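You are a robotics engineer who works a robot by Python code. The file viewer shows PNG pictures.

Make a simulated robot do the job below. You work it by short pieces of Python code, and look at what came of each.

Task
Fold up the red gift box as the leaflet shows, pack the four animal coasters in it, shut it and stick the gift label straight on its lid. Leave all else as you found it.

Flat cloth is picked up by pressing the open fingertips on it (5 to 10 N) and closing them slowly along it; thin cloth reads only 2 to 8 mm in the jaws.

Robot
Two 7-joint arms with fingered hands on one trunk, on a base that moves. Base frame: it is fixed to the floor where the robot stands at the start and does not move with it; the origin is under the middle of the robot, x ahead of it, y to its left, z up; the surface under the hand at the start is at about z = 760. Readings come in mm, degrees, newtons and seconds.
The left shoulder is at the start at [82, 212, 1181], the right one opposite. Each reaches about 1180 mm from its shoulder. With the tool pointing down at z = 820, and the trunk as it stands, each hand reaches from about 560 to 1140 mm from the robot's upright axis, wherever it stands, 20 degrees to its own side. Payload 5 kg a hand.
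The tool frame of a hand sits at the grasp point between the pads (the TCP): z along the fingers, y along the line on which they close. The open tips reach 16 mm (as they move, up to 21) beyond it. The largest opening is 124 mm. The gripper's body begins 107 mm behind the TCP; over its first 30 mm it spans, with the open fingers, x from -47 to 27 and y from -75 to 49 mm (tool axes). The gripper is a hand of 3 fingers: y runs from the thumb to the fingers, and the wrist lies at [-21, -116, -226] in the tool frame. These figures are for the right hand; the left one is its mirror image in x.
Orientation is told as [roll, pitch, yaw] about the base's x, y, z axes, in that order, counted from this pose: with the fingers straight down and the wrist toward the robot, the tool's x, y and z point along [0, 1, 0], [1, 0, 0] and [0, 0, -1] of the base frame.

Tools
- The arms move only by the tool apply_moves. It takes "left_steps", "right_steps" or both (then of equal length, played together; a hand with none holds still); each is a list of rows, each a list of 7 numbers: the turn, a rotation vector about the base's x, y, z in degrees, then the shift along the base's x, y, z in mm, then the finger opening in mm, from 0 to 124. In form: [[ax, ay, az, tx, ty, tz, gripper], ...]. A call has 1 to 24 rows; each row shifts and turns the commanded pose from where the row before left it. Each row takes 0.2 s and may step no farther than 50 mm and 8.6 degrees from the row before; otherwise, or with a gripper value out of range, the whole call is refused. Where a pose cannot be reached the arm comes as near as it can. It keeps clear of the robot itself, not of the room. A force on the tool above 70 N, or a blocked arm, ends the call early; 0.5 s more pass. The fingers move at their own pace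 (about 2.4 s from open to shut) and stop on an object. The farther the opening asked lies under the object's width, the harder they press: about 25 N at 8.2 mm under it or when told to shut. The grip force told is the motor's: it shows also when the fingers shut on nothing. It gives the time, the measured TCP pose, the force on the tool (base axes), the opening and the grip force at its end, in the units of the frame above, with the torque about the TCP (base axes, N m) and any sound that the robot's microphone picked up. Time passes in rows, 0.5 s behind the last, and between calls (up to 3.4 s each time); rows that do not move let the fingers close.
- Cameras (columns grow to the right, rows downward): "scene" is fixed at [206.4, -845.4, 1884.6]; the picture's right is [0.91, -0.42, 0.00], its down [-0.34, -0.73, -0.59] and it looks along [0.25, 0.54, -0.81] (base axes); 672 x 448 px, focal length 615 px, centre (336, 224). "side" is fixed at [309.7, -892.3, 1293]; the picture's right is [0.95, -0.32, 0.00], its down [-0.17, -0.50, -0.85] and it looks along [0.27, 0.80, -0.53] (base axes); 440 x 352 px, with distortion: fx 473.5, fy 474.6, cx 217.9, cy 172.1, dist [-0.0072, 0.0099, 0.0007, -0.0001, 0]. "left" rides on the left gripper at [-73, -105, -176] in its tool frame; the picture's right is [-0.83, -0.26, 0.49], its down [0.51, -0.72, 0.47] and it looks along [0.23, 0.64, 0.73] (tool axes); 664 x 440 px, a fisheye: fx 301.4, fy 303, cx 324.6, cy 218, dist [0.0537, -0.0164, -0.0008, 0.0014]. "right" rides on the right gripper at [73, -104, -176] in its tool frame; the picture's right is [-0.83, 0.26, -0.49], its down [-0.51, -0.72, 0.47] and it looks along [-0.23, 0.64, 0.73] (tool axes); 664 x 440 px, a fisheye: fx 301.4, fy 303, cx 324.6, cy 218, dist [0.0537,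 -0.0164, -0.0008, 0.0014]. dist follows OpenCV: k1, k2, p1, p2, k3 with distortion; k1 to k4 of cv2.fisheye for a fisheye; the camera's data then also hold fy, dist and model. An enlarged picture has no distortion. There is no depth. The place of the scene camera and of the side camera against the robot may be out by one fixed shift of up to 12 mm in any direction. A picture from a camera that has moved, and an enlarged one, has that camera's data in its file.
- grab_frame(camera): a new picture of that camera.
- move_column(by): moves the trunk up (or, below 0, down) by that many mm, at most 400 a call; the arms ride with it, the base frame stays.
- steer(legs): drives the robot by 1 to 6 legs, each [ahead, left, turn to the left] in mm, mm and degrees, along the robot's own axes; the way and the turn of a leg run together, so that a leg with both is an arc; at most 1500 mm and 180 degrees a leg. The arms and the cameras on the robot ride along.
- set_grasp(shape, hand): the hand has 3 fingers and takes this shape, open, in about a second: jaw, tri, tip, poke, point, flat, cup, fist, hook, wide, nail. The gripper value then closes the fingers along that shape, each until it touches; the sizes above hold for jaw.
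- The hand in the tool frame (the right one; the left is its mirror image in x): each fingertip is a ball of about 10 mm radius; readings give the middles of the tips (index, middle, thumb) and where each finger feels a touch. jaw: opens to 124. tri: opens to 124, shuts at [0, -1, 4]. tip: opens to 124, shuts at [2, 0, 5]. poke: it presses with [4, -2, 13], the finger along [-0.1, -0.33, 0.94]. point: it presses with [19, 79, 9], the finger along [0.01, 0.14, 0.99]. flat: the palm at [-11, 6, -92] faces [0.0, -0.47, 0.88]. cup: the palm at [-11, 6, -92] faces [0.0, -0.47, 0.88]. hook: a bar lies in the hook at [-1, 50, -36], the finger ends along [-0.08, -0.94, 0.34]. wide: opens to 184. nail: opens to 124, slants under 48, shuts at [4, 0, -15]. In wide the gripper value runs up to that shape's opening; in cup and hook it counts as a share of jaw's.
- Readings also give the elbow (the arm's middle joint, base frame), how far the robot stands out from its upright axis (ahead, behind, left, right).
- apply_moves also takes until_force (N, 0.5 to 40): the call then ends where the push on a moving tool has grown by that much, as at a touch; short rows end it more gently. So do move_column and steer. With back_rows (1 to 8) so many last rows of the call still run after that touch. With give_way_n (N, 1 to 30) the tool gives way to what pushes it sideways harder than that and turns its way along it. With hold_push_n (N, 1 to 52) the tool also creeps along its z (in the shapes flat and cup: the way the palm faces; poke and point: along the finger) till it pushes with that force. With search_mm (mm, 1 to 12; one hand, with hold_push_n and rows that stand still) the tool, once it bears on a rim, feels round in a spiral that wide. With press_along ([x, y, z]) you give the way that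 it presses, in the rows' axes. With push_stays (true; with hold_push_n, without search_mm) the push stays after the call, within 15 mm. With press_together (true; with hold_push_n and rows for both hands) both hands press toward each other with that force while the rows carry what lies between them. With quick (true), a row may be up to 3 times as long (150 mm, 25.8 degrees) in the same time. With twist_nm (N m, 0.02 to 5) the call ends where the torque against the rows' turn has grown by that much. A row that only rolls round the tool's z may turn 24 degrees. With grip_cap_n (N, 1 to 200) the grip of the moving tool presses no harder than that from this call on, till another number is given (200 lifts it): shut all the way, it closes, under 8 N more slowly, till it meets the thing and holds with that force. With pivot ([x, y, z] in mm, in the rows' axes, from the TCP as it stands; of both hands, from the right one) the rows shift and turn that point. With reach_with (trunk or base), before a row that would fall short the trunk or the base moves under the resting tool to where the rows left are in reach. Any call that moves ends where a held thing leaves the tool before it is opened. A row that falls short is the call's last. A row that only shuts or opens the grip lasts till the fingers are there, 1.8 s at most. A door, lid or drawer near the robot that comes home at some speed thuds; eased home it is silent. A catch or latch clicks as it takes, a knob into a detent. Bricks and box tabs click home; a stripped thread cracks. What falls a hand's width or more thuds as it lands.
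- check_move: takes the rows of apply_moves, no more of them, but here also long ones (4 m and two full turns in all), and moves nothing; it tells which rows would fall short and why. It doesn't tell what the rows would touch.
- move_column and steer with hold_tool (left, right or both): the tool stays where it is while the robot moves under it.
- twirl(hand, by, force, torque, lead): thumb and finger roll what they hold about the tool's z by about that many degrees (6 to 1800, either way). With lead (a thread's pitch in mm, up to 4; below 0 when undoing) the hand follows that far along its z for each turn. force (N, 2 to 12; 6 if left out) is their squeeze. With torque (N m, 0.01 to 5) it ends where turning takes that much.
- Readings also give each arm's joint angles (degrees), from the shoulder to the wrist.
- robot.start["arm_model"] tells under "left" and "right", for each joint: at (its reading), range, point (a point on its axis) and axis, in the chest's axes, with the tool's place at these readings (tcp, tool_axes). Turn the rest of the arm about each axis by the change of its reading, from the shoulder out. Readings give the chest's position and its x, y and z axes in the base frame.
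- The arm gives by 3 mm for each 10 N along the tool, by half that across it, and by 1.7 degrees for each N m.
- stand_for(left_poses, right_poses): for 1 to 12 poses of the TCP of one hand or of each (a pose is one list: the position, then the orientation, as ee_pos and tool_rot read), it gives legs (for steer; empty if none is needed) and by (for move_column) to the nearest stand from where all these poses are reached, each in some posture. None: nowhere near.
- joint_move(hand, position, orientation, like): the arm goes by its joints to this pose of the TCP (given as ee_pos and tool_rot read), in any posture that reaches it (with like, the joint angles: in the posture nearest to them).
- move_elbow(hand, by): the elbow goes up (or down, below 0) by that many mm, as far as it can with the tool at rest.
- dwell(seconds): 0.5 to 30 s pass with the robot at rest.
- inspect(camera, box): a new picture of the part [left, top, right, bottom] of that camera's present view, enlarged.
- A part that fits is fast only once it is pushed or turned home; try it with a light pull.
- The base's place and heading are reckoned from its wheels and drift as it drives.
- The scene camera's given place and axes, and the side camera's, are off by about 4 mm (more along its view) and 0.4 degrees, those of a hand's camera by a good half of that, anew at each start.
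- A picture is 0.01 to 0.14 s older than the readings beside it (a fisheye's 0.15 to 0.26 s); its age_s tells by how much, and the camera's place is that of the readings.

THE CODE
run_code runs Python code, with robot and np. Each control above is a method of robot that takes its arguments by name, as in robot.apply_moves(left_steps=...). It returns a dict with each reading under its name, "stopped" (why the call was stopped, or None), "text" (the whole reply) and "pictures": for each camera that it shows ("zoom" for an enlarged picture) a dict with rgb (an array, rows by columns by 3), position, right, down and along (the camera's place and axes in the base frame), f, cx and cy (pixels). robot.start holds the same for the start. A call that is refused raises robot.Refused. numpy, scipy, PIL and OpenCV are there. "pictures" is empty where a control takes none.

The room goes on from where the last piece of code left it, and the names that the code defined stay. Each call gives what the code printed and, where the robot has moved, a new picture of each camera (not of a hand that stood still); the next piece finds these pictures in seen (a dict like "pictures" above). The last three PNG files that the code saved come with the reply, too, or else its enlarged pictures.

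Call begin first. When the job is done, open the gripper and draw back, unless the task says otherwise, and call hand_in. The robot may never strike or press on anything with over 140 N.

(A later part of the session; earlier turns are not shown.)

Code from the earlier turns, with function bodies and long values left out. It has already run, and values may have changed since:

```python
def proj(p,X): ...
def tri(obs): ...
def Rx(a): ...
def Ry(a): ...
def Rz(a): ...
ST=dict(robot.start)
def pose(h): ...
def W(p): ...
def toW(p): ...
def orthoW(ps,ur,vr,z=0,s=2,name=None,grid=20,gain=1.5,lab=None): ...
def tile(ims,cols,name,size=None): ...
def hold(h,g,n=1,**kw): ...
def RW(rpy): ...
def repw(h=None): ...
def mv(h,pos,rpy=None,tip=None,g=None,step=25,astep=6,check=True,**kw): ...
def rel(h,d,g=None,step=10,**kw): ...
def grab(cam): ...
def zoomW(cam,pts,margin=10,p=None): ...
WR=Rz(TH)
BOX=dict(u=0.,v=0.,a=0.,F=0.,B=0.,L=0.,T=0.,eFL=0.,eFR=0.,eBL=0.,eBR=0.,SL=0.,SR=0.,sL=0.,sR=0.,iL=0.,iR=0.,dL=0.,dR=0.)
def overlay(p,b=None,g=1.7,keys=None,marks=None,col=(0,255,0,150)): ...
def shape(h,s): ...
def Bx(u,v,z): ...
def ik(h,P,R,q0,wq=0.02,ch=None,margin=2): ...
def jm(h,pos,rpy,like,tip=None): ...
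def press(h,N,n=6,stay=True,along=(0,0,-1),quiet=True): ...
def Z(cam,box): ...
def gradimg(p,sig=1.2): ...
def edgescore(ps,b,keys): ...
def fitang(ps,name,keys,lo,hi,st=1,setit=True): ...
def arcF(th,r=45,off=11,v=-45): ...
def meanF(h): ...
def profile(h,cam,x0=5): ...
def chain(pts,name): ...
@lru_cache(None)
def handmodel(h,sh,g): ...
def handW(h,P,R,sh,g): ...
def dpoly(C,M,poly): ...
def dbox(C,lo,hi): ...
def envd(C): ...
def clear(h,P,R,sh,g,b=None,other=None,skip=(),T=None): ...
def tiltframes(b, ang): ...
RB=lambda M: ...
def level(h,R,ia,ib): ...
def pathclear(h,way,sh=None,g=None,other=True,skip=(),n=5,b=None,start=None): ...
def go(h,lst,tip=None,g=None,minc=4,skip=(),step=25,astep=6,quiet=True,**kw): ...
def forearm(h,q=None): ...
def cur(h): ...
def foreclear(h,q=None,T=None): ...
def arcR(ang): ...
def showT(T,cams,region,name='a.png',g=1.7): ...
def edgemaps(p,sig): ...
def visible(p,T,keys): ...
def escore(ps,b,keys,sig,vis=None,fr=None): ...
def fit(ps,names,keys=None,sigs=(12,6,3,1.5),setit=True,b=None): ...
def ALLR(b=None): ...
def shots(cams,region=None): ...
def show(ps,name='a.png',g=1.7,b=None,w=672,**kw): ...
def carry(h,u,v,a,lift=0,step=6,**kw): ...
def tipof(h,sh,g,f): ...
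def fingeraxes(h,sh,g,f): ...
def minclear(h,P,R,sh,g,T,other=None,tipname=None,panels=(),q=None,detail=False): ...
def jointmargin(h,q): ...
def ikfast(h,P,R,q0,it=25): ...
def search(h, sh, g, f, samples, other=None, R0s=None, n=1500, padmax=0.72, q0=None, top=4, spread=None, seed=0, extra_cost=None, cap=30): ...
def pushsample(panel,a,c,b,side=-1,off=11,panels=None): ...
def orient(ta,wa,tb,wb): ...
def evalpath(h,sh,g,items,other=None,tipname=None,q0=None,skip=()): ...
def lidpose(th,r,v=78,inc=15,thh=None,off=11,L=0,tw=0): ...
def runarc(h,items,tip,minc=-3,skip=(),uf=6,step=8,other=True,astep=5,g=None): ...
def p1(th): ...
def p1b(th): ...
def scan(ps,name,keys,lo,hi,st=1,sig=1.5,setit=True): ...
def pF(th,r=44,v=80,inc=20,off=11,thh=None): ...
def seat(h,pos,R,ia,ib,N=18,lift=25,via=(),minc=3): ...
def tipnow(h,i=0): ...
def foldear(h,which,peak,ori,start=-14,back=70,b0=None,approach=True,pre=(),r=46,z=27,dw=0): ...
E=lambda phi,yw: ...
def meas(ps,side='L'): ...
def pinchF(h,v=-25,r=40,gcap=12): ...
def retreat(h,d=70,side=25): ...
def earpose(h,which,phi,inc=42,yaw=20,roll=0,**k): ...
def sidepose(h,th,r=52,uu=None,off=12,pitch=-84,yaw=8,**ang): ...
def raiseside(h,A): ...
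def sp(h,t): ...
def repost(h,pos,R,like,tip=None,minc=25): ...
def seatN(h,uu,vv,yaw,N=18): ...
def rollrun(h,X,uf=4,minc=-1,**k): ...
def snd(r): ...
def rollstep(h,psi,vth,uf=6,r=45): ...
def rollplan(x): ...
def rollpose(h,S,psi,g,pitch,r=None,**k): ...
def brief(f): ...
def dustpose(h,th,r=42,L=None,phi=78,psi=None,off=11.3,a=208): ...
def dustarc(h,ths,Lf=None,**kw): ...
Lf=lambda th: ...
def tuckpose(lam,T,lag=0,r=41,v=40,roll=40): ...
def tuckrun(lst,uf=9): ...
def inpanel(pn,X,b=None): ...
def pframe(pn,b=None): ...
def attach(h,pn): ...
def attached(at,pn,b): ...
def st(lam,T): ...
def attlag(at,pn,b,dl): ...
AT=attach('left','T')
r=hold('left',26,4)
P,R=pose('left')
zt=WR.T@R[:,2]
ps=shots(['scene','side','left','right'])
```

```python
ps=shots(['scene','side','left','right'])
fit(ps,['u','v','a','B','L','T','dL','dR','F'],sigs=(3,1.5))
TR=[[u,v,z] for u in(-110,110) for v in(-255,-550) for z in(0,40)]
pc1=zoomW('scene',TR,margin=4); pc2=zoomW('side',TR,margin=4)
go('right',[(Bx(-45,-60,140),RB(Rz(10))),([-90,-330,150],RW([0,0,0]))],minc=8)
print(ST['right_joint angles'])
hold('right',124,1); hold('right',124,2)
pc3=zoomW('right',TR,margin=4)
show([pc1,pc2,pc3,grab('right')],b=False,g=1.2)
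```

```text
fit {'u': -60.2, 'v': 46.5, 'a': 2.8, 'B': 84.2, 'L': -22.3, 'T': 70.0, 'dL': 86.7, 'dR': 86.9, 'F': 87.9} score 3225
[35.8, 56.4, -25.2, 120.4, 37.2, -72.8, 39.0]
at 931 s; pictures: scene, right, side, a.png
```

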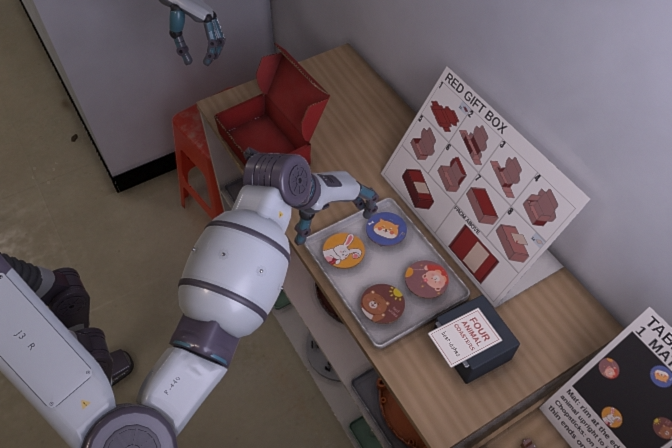

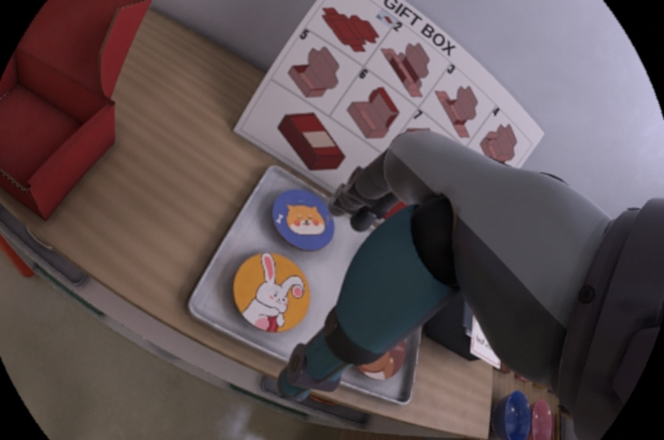

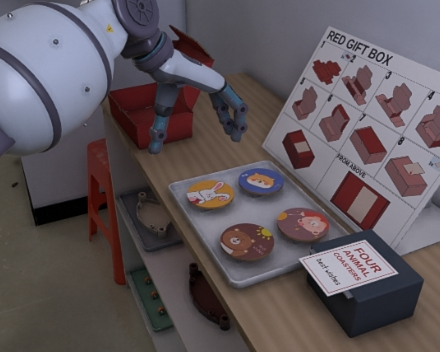

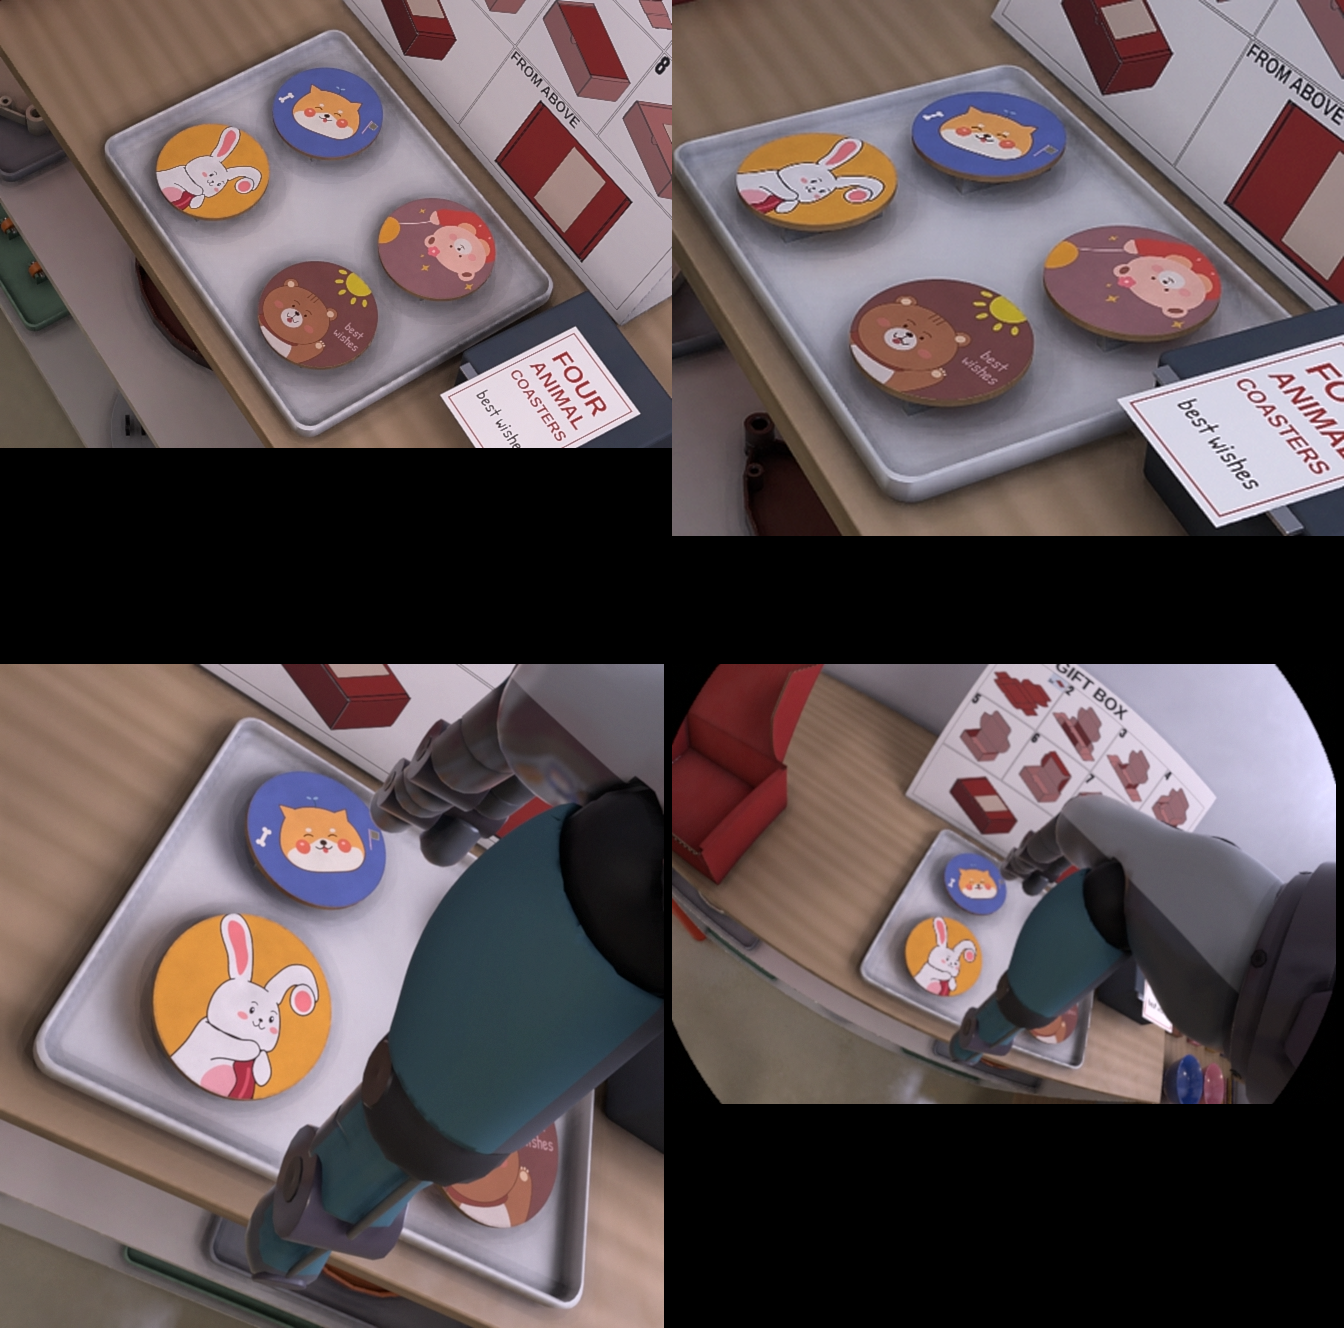

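```python
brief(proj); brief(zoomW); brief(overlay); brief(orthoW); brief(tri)
go('right',[([-90,-470,150],RW([0,0,0]))],minc=8)
pc4=zoomW('right',TR,margin=4)
print(proj(pc1,np.array([W([0,-400,20])])))
ims=[orthoW([p],(-130,130),(-570,-240),z=25,s=2) for p in (pc1,pc2,pc3,pc4)]
print([type(i) for i in ims])
tile(ims,2,'a.png')
```

```text
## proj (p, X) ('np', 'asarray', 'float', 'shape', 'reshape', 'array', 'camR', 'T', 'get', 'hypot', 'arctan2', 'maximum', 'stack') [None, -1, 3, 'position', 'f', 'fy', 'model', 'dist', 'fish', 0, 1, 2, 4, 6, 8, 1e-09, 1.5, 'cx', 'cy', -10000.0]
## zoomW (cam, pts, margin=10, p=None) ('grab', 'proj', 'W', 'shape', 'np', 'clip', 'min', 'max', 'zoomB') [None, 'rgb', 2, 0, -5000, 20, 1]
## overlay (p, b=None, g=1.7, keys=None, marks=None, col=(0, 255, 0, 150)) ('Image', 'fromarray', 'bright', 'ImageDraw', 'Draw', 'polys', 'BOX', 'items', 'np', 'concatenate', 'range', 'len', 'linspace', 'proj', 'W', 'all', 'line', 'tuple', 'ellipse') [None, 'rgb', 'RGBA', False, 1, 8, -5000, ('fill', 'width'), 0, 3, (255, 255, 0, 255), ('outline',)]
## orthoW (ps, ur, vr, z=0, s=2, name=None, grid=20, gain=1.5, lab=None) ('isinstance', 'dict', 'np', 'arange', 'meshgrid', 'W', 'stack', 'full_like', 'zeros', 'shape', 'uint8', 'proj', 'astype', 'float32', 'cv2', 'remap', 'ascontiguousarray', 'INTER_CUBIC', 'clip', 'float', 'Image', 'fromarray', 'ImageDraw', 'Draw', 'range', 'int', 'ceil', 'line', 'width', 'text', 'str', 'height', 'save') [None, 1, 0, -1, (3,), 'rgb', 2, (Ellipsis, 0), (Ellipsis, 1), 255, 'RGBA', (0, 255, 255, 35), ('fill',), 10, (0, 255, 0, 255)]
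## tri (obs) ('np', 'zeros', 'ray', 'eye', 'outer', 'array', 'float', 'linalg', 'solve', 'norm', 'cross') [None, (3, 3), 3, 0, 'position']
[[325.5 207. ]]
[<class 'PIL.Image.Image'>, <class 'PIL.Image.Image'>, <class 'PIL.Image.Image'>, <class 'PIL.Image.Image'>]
at 932 s; pictures: scene, right, side, a.png
```

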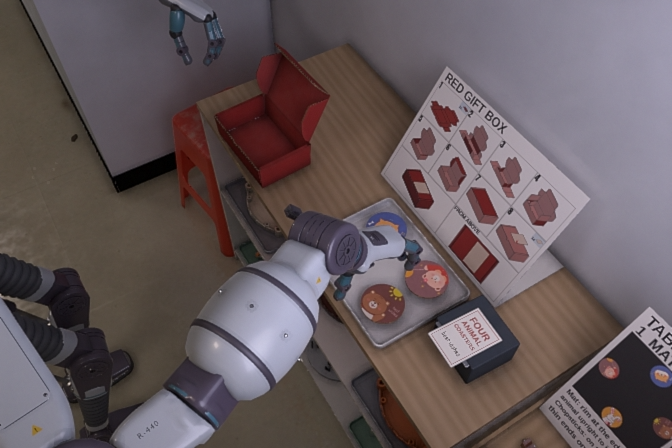

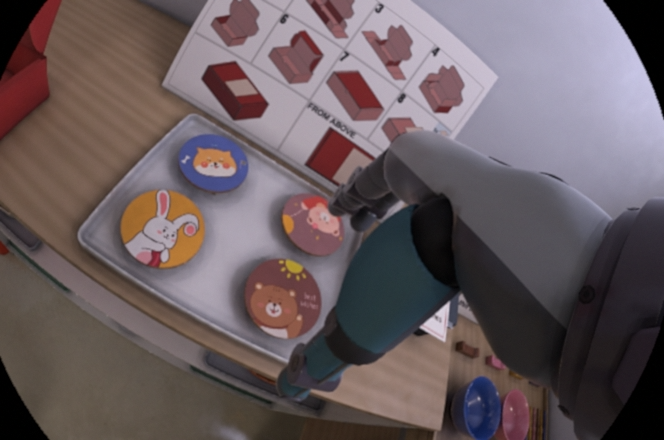

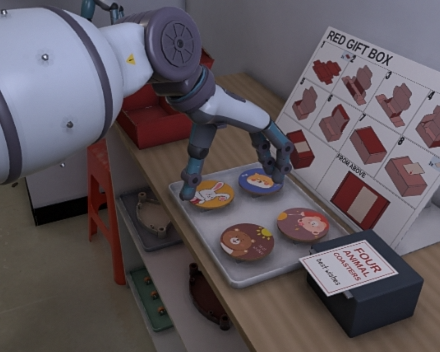

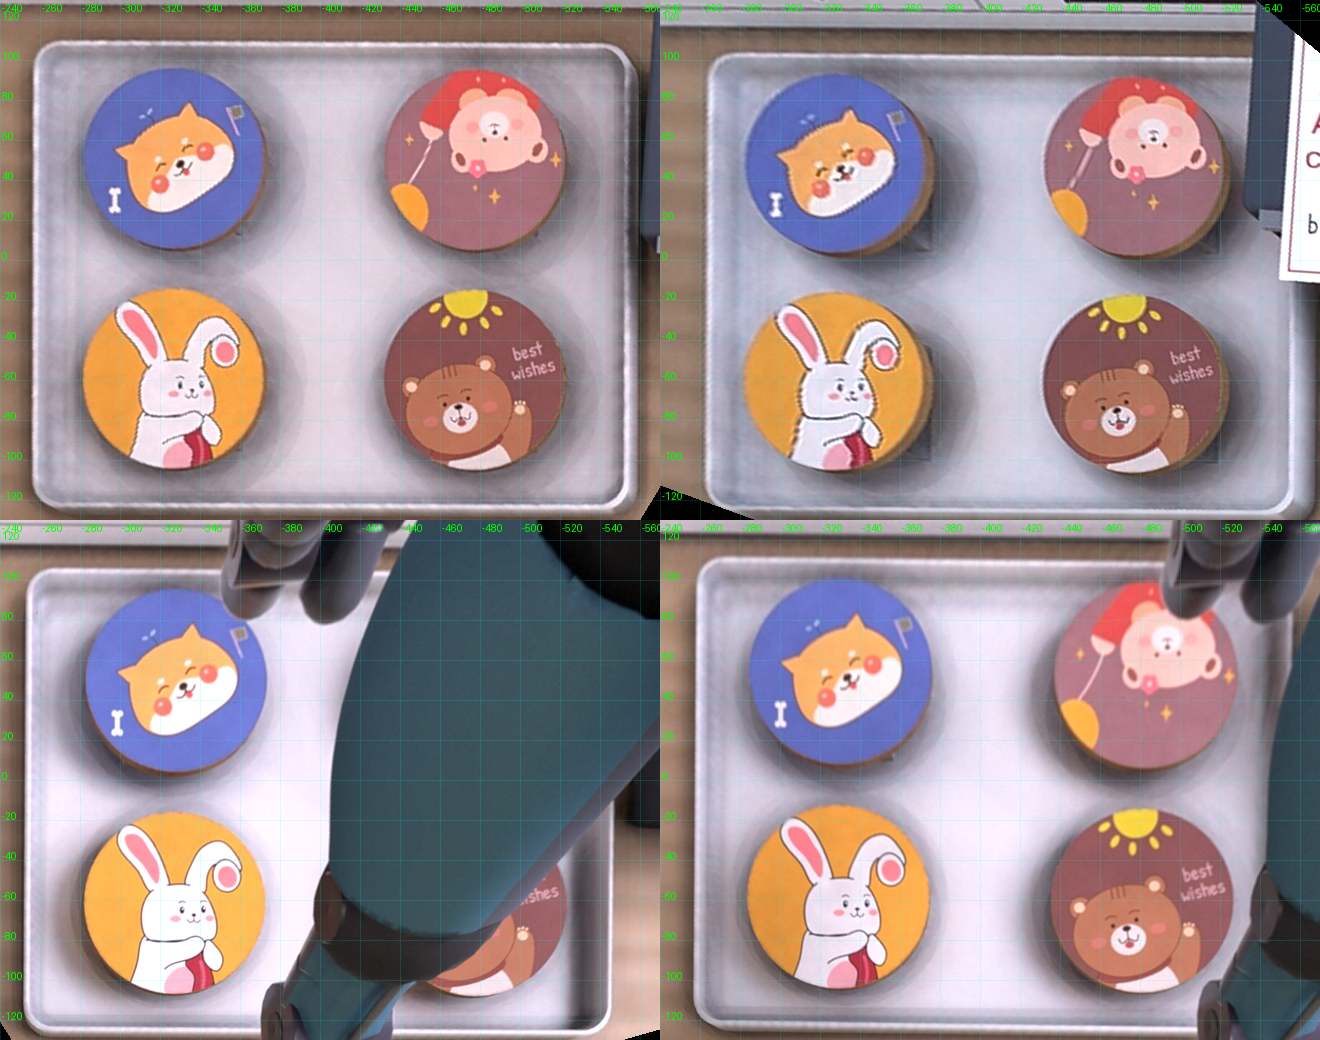

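```python
CO={'fox':(50,-327.5),'rabbit':(-60,-327),'monkey':(49.5,-478),'bear':(-60,-478)}
hold('right',14,1,grip_cap_n=10); hold('right',14,2)
go('right',[([-60,-327,110],RW([0,0,55])),([-60,-327,56],RW([0,0,55]))],minc=4,step=20)
zs=[]
for i in range(3):
    hold('right',14,1); zs.append(toW(pose('right')[0])[2])
print(zs, meanF('right'))
r=rel('right',[0,0,-22],step=1.5,until_force=1.5,quiet=True); print(r['stopped'])
print(meanF('right')); repw('right')
rel('right',[0,0,25],step=8,quiet=True)
```

```text
[np.float64(54.99999999999999), np.float64(54.89999999999997), np.float64(55.100000000000016)] [-0.1 -0.3  0.1]
stopped in row 12 (right hand): the force on the tool changed by as much as was asked; the commanded pose now lies on the row's line, as far along as the tool got
[0.2 0.  1.3]
right W [ -60.3 -329.3   42.3] rpy [ 0.   0.3 55.3] F [-0.6  0.3  1.3] w 13.7 ff 0.0 jaw 
   tips [[-57.1, -310.9, 38.2], [-37.7, -324.6, 37.6], [-71.2, -343.4, 38.4]] elb [-530. -572.  290.] q [ 42  52 -33  95  78 -60 -40]
at 945 s; pictures: scene, right, side
```

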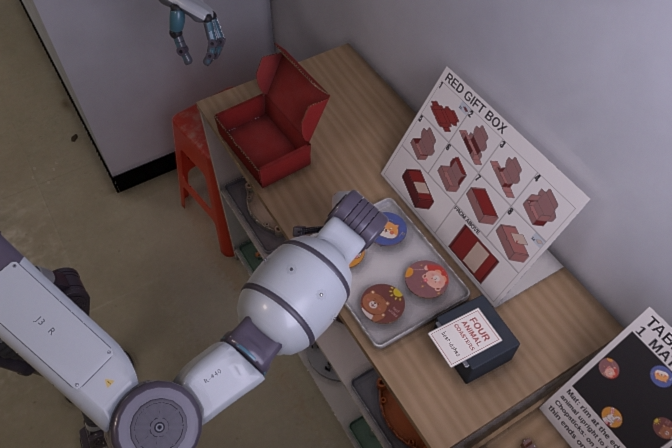

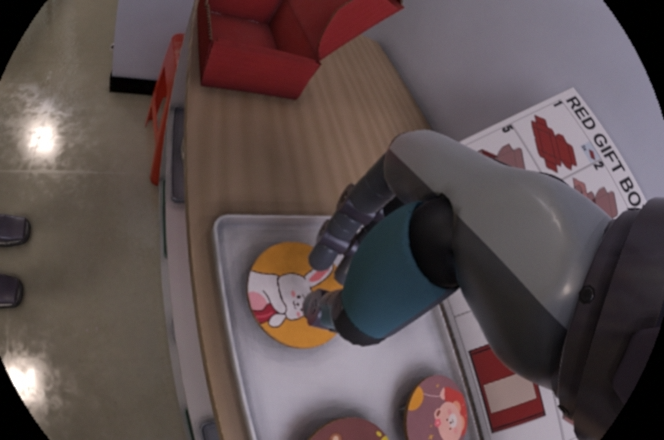

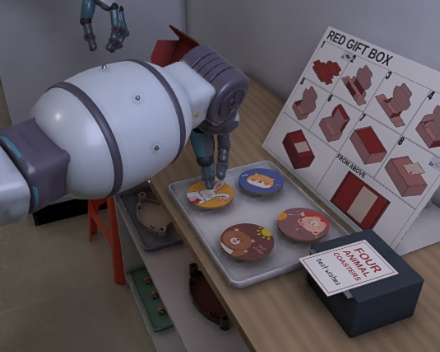

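```python
hold('right',102,1); hold('right',102,2)
P,R=pose('right'); print(ST['right_fingertips'], ST['right_gripper_width'])
def around(name,yaw,g=102,z=24.5,dy=0):
    u,v=CO[name]; R=RW([0,0,yaw]); y=(WR.T@R)[:,1]
    c=np.array([u,v,0.])+y*dy
    go('right',[(c+[0,0,58],R)],g=g,minc=-3,skip=('tray',),step=20)
    r=mv('right',c+[0,0,z],R,g=g,step=4,until_force=2.5,quiet=True)
    print(r['stopped'],meanF('right')); repw('right')
around('rabbit',55,dy=-1)
p=zoomW('right',[[u,v,20] for u in(-130,10) for v in(-257,-397)])
p2=zoomW('side',[[u,v,20] for u in(-130,10) for v in(-257,-397)])
show([p,p2],b=False,g=1.3)
```

```text
[[9.2, 60.2, 4.7], [-16.4, 60.7, 4.3], [-0.8, -62.2, 2.7]] 100.4
None [ 0.  -0.1 -0.1]
right W [ -59.9 -327.2   25.6] rpy [ 0.1 -0.1 55. ] F [-0.1 -0.2  1.3] w 100.6 ff 0.2 jaw 
   tips [[-32.9, -272.6, 21.0], [-11.6, -286.9, 21.4], [-94.9, -378.5, 22.8]] elb [-529. -567.  282.] q [ 42  51 -33  93  78 -58 -41]
at 950 s; pictures: scene, right, side, a.png
```

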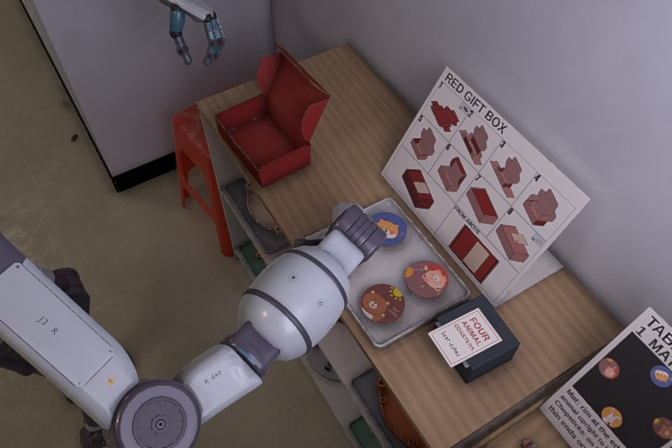

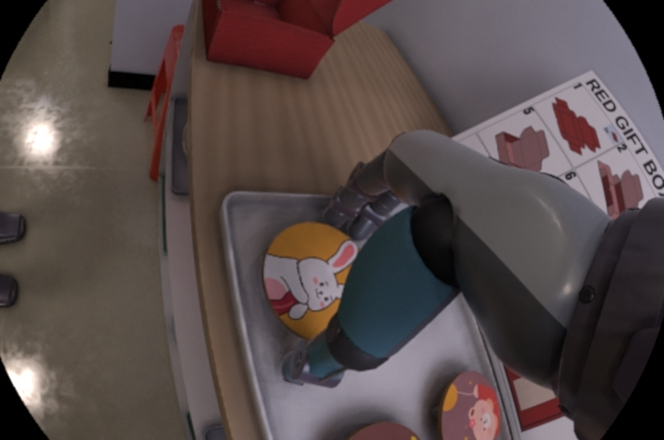

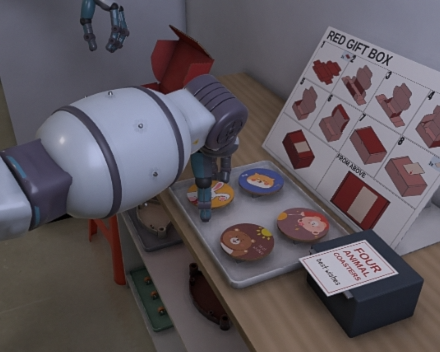

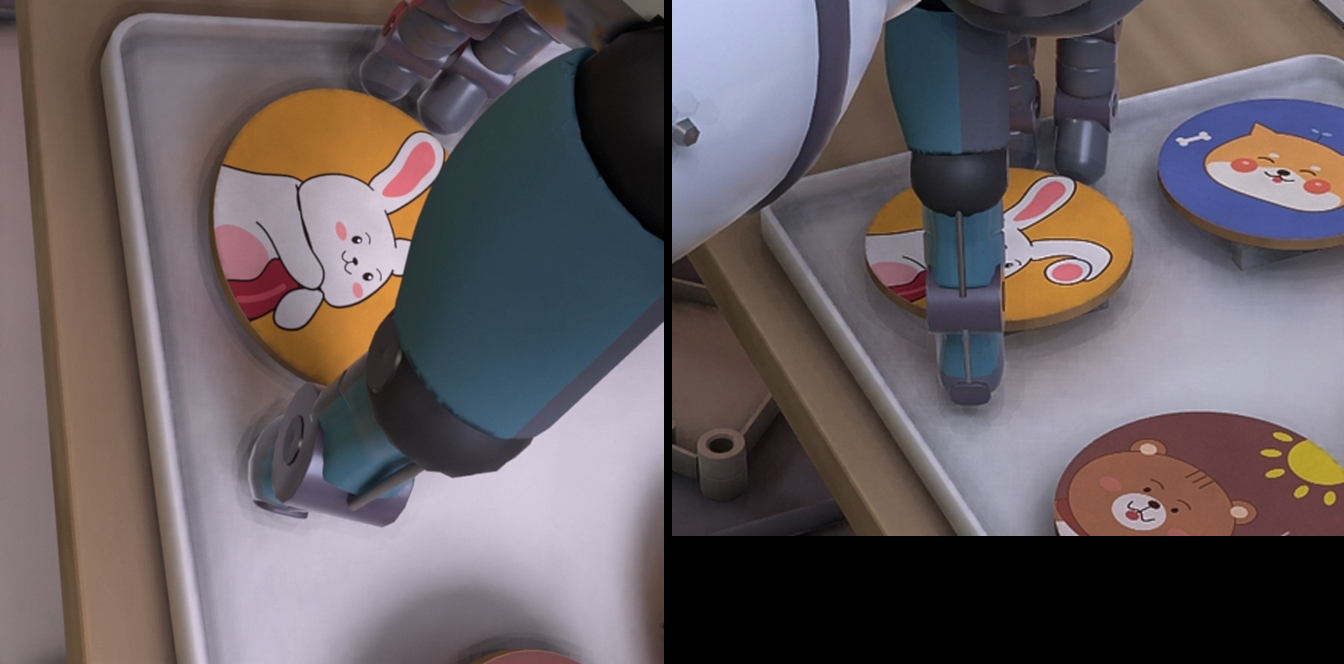

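```python
rel('right',[0,0,-3],step=1.5,until_force=2.5,quiet=True)
r=hold('right',78,1,grip_cap_n=8); r=hold('right',78,3); repw('right'); print(snd(r))
r=rel('right',[0,0,32],step=6,quiet=True); print(r['stopped'],meanF('right')); repw('right'); print(ST.get('right_touch'))
p=zoomW('right',[[u,v,50] for u in(-130,10) for v in(-257,-397)])
p2=zoomW('side',[[u,v,z] for u in(-130,10) for v in(-257,-397) for z in(10,60)])
show([p,p2],b=False,g=1.3)
```

```text
right W [ -61.2 -327.1   21.4] rpy [ 0.1 -0.1 55. ] F [ 0.1  0.7 -0.1] w 80.2 ff 5.5 jaw 
   tips [[-38.8, -279.6, 16.4], [-20.2, -295.8, 16.7], [-90.5, -368.5, 18.6]] elb [-531. -565.  283.] q [ 42  51 -33  93  78 -58 -41]
{}
None [-0.1  0.3 -0.2]
right W [ -59.4 -326.3   52.8] rpy [ 0.1 -0.1 55. ] F [-0.2  0.8 -0.5] w 79.5 ff 6.3 jaw 
   tips [[-37.2, -280.0, 48.4], [-18.4, -295.5, 47.7], [-88.1, -367.4, 49.0]] elb [-528. -578.  292.] q [ 43  52 -32  96  78 -60 -39]
[[7.5, 46.2, -1.5], [-12.9, 43.3, -2.9], [0.0, -42.2, -1.1]]
at 956 s; pictures: scene, right, side, a.png
```

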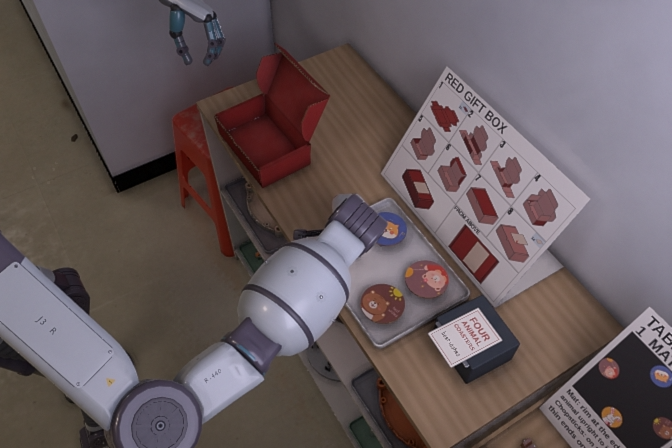

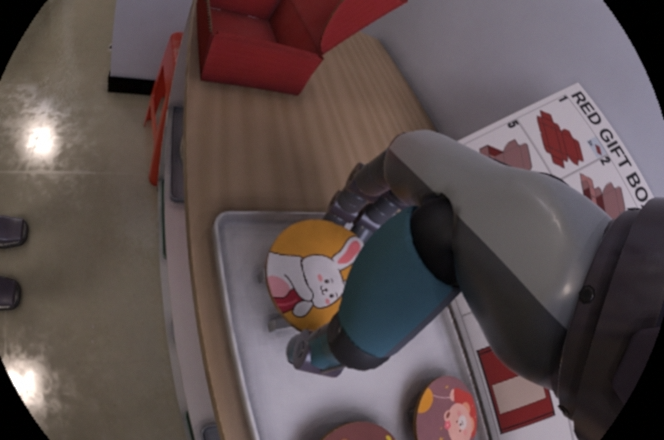

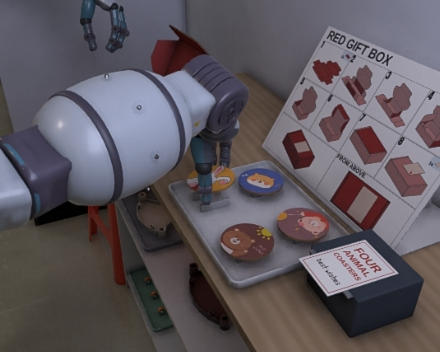

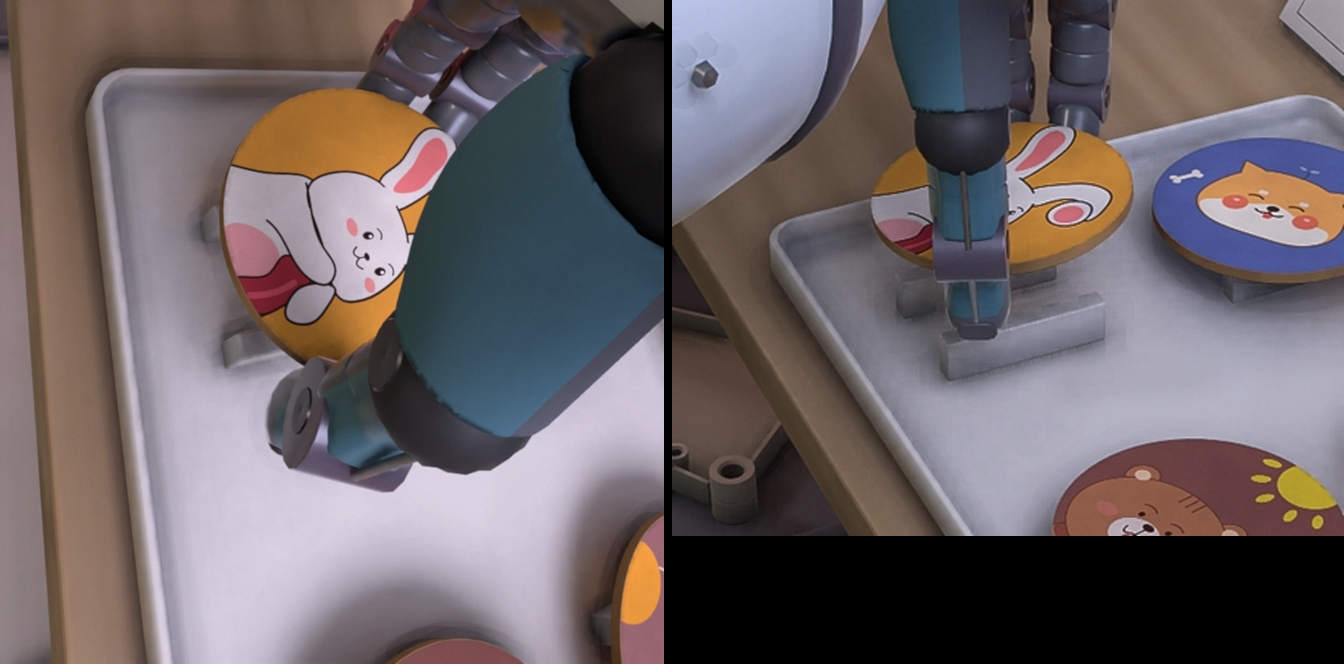

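```python
def tobox(zt,yaw=82,du=-2,dv=0):
    P,R=pose('right'); Pw=toW(P)
    Rb=RB(Rz(yaw))
    go('right',[([Pw[0],Pw[1],105],R),([min(Pw[0],-30),-235,125],RW([0,0,70])),(Bx(-22,-120,128),Rb),(Bx(du-10,dv,125),Rb),(Bx(du,dv,95),Rb)],minc=6,skip=('tray',),step=22)
    print([x for x in clear('right',W(Bx(du,dv,zt)),Rb,'jaw',102) if x[2] not in('base','table')][:4])
    r=go('right',[(Bx(du,dv,zt+14),Rb)],minc=3,step=12,until_force=3)
    r=mv('right',Bx(du,dv,zt),Rb,step=3,until_force=2,quiet=True); print(r['stopped'],meanF('right')); repw('right')
tobox(21.5)
ps=shots(['scene','side','left','right'])
show(ps)
```

```text
[(21.3, 'middle', 'iL'), (21.3, 'middle', 'sL'), (22.8, 'middle', 'eBL'), (27.3, 'middle', 'SL')]
None [-0.   0.2 -0.3]
right W [-61.7  46.7  20. ] rpy [ 0.   0.  84.9] F [ 0.5 -0.5 -0.6] w 78.5 ff 2.2 jaw 
   tips [[-65.6, 97.8, 15.5], [-40.8, 92.4, 15.0], [-66.3, -4.4, 15.3]] elb [-375. -366.  215.] q [ 56  22 -52  89  67 -69 -43]
at 966 s; pictures: scene, right, side, a.png
```

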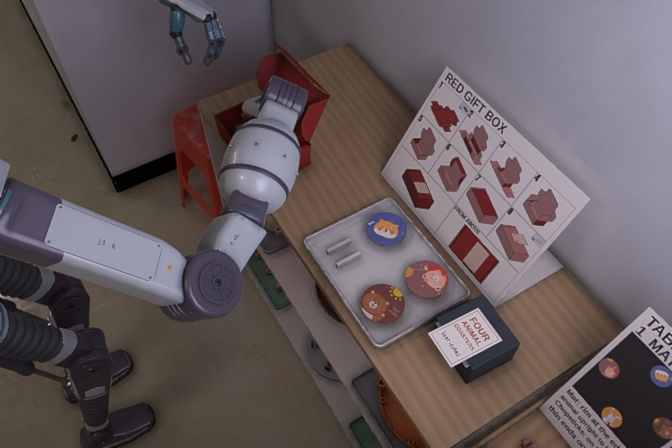

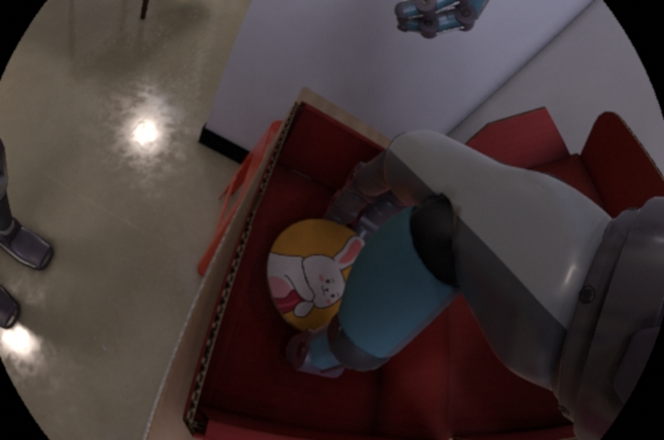

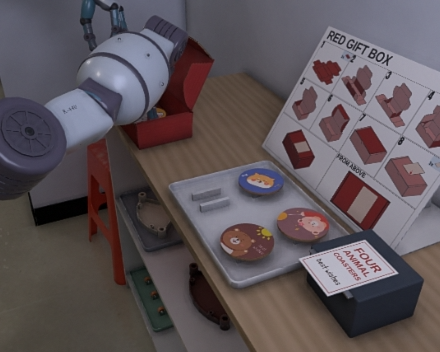

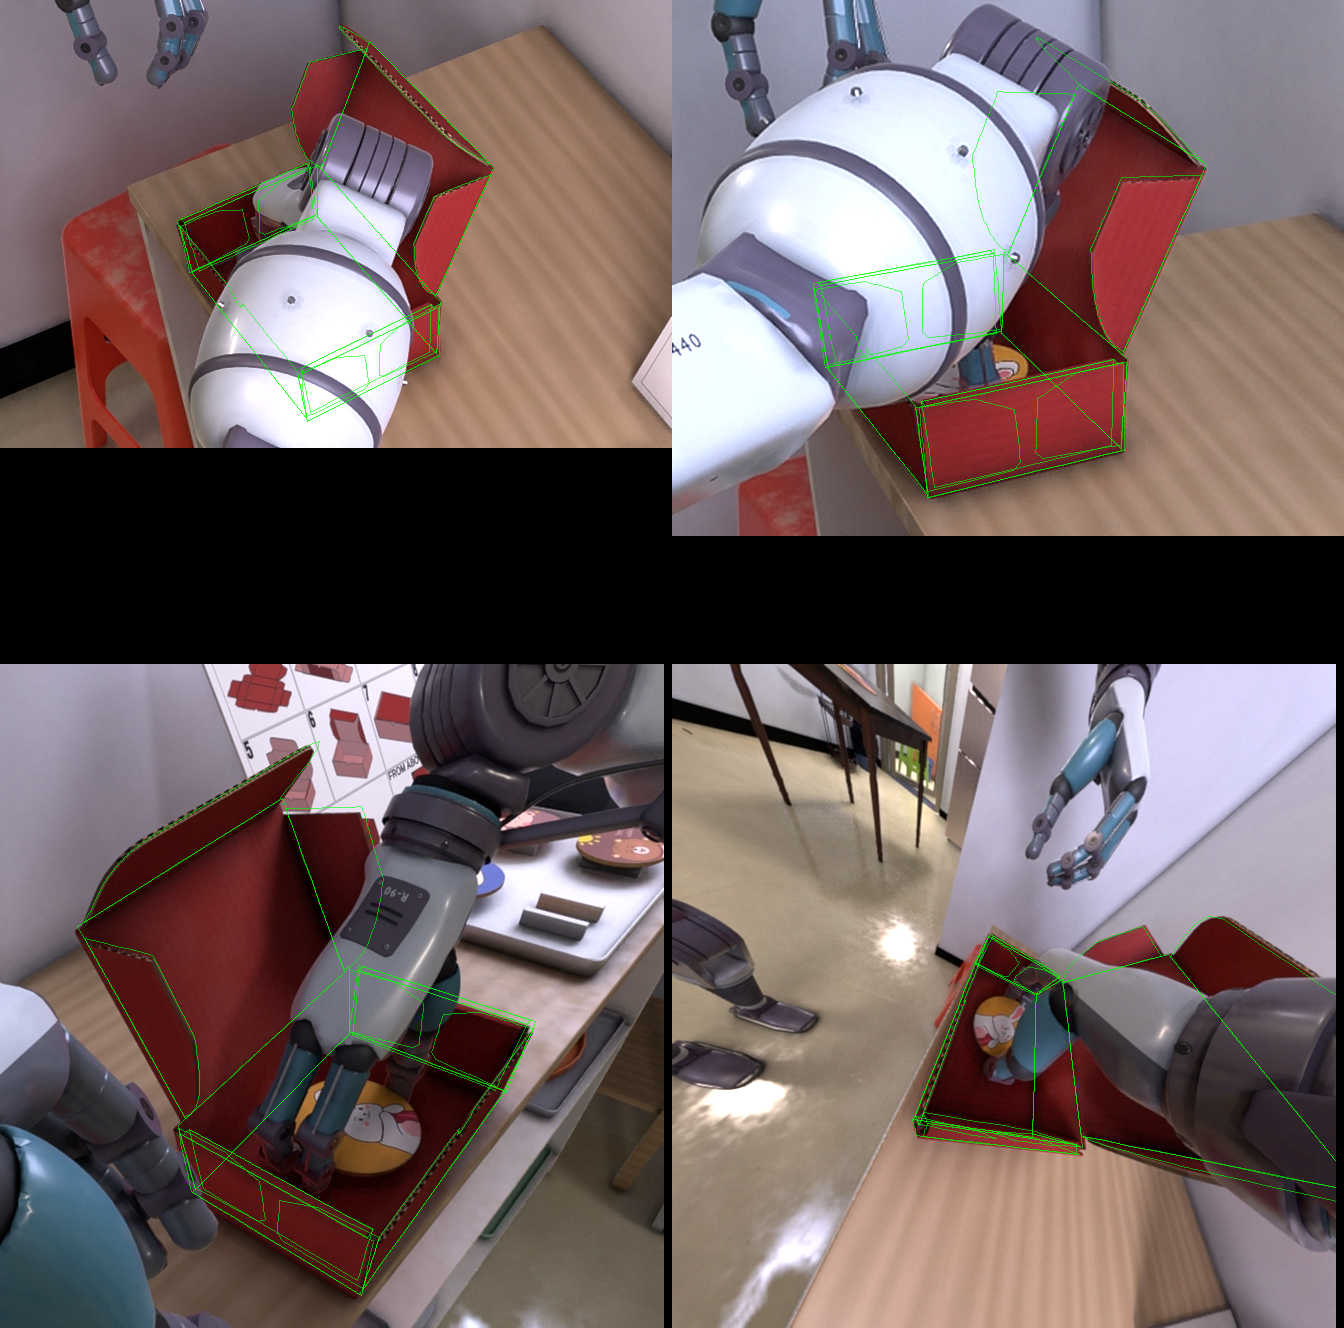

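```python
def release():
    r=hold('right',102,1); print(snd(r)); r=hold('right',102,2); print(snd(r))
    P,R=pose('right'); Pw=toW(P)
    go('right',[(Pw+[0,0,30],R),(Bx(-4,0,95),R),(Bx(-14,0,128),R)],minc=-4,skip=('base','table'),step=15)
def totray(name,yaw):
    P,R=pose('right'); u,v=CO[name]
    go('right',[(Bx(-25,-120,130),R),([min(u,-30),-240,125],RW([0,0,70])),([u,v,100],RW([0,0,yaw]))],minc=6,step=25)
release()
ps=shots(['scene','left','right'])
totray('bear',66)
around('bear',66,z=22,dy=0)
u,v=CO['bear']
p=zoomW('right',[[u+a,v+c,20] for a in(-70,70) for c in(-70,70)])
show([ps[1],ps[2],p],b=False,g=1.4)
```

```text
{}
{}
None [-0.   0.  -0.2]
right W [ -61.2 -477.9   20.6] rpy [-0.2  0.1 66.1] F [-0.3  0.3 -0.5] w 101.0 ff 0.1 jaw 
   tips [[-44.1, -418.7, 15.6], [-22.0, -429.5, 15.8], [-86.4, -534.5, 17.8]] elb [-529. -587.  310.] q [ 44  54 -29  76  94 -69 -71]
at 979 s; pictures: scene, right, side, a.png
```

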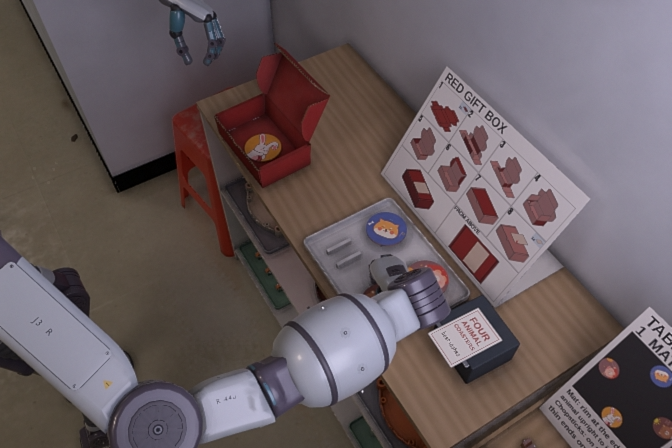

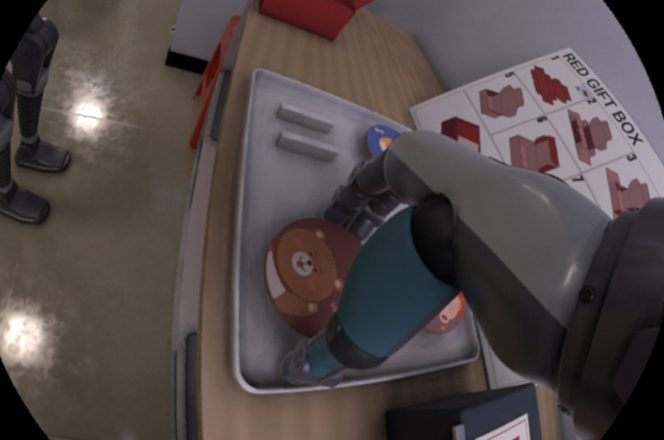

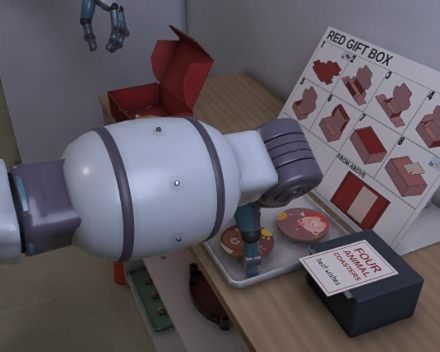

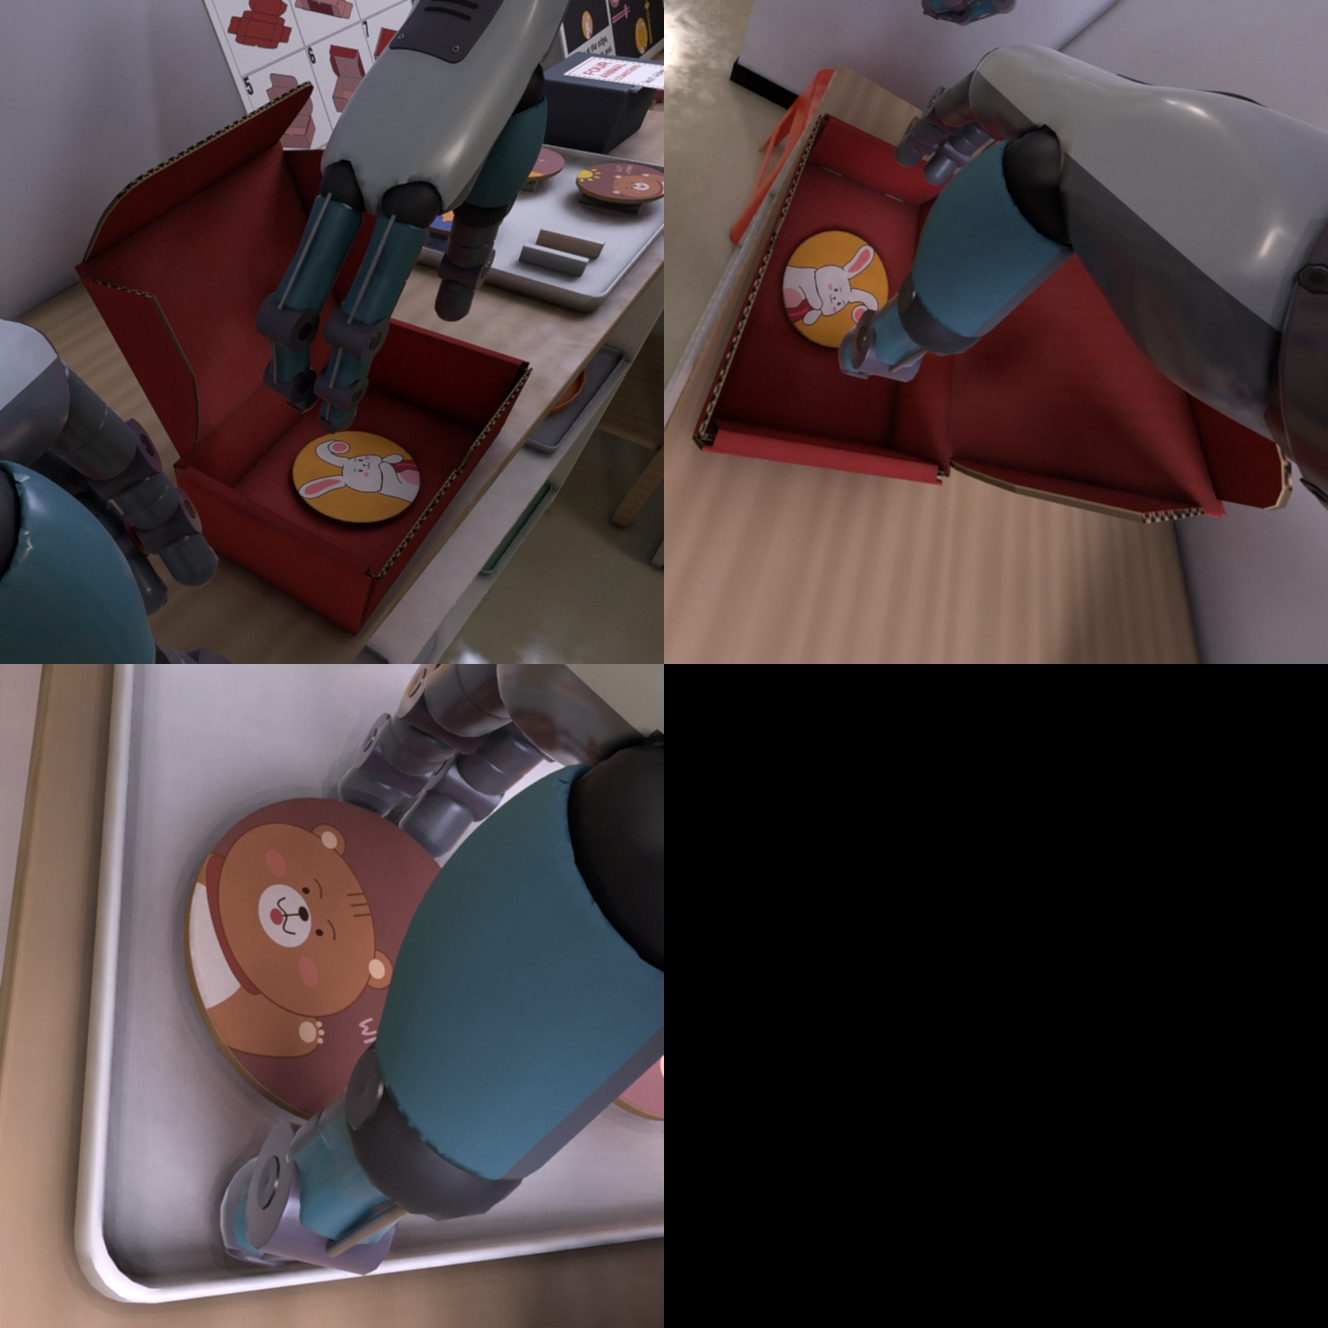

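```python
def grip():
    r=hold('right',72,1,grip_cap_n=7); r=hold('right',72,3)
    r=rel('right',[0,0,32],step=6,quiet=True); print(r['stopped'],meanF('right'),ST['right_gripper_width'],ST['right_finger_force'],r.get('right_touch'))
    return 74<ST['right_gripper_width']<90 and ST['right_finger_force']>2
ok=grip(); print(ok)
if ok:
    tobox(25.5)
    ps=shots(['left','right']); show(ps,b=False,g=1.4)
```

```text
None [ 0.4 -0.3  0.1] 79.3 6.9 [[9.3, 44.1, -1.1], None, [-0.1, -42.7, -0.5]]
True
[(22.0, 'middle', 'iL'), (22.0, 'middle', 'sL'), (23.4, 'middle', 'eBL'), (27.9, 'middle', 'SL')]
None [-0.1  0.2 -0. ]
right W [-61.7  47.6  24.1] rpy [ 0.1  0.3 85.2] F [0.3 0.6 0.2] w 79.3 ff 6.8 jaw 
   tips [[-65.1, 99.0, 19.0], [-42.1, 93.6, 19.1], [-65.4, -3.6, 20.4]] elb [-378. -366.  219.] q [ 57  22 -52  89  67 -70 -43]
at 996 s; pictures: scene, right, side, a.png
```

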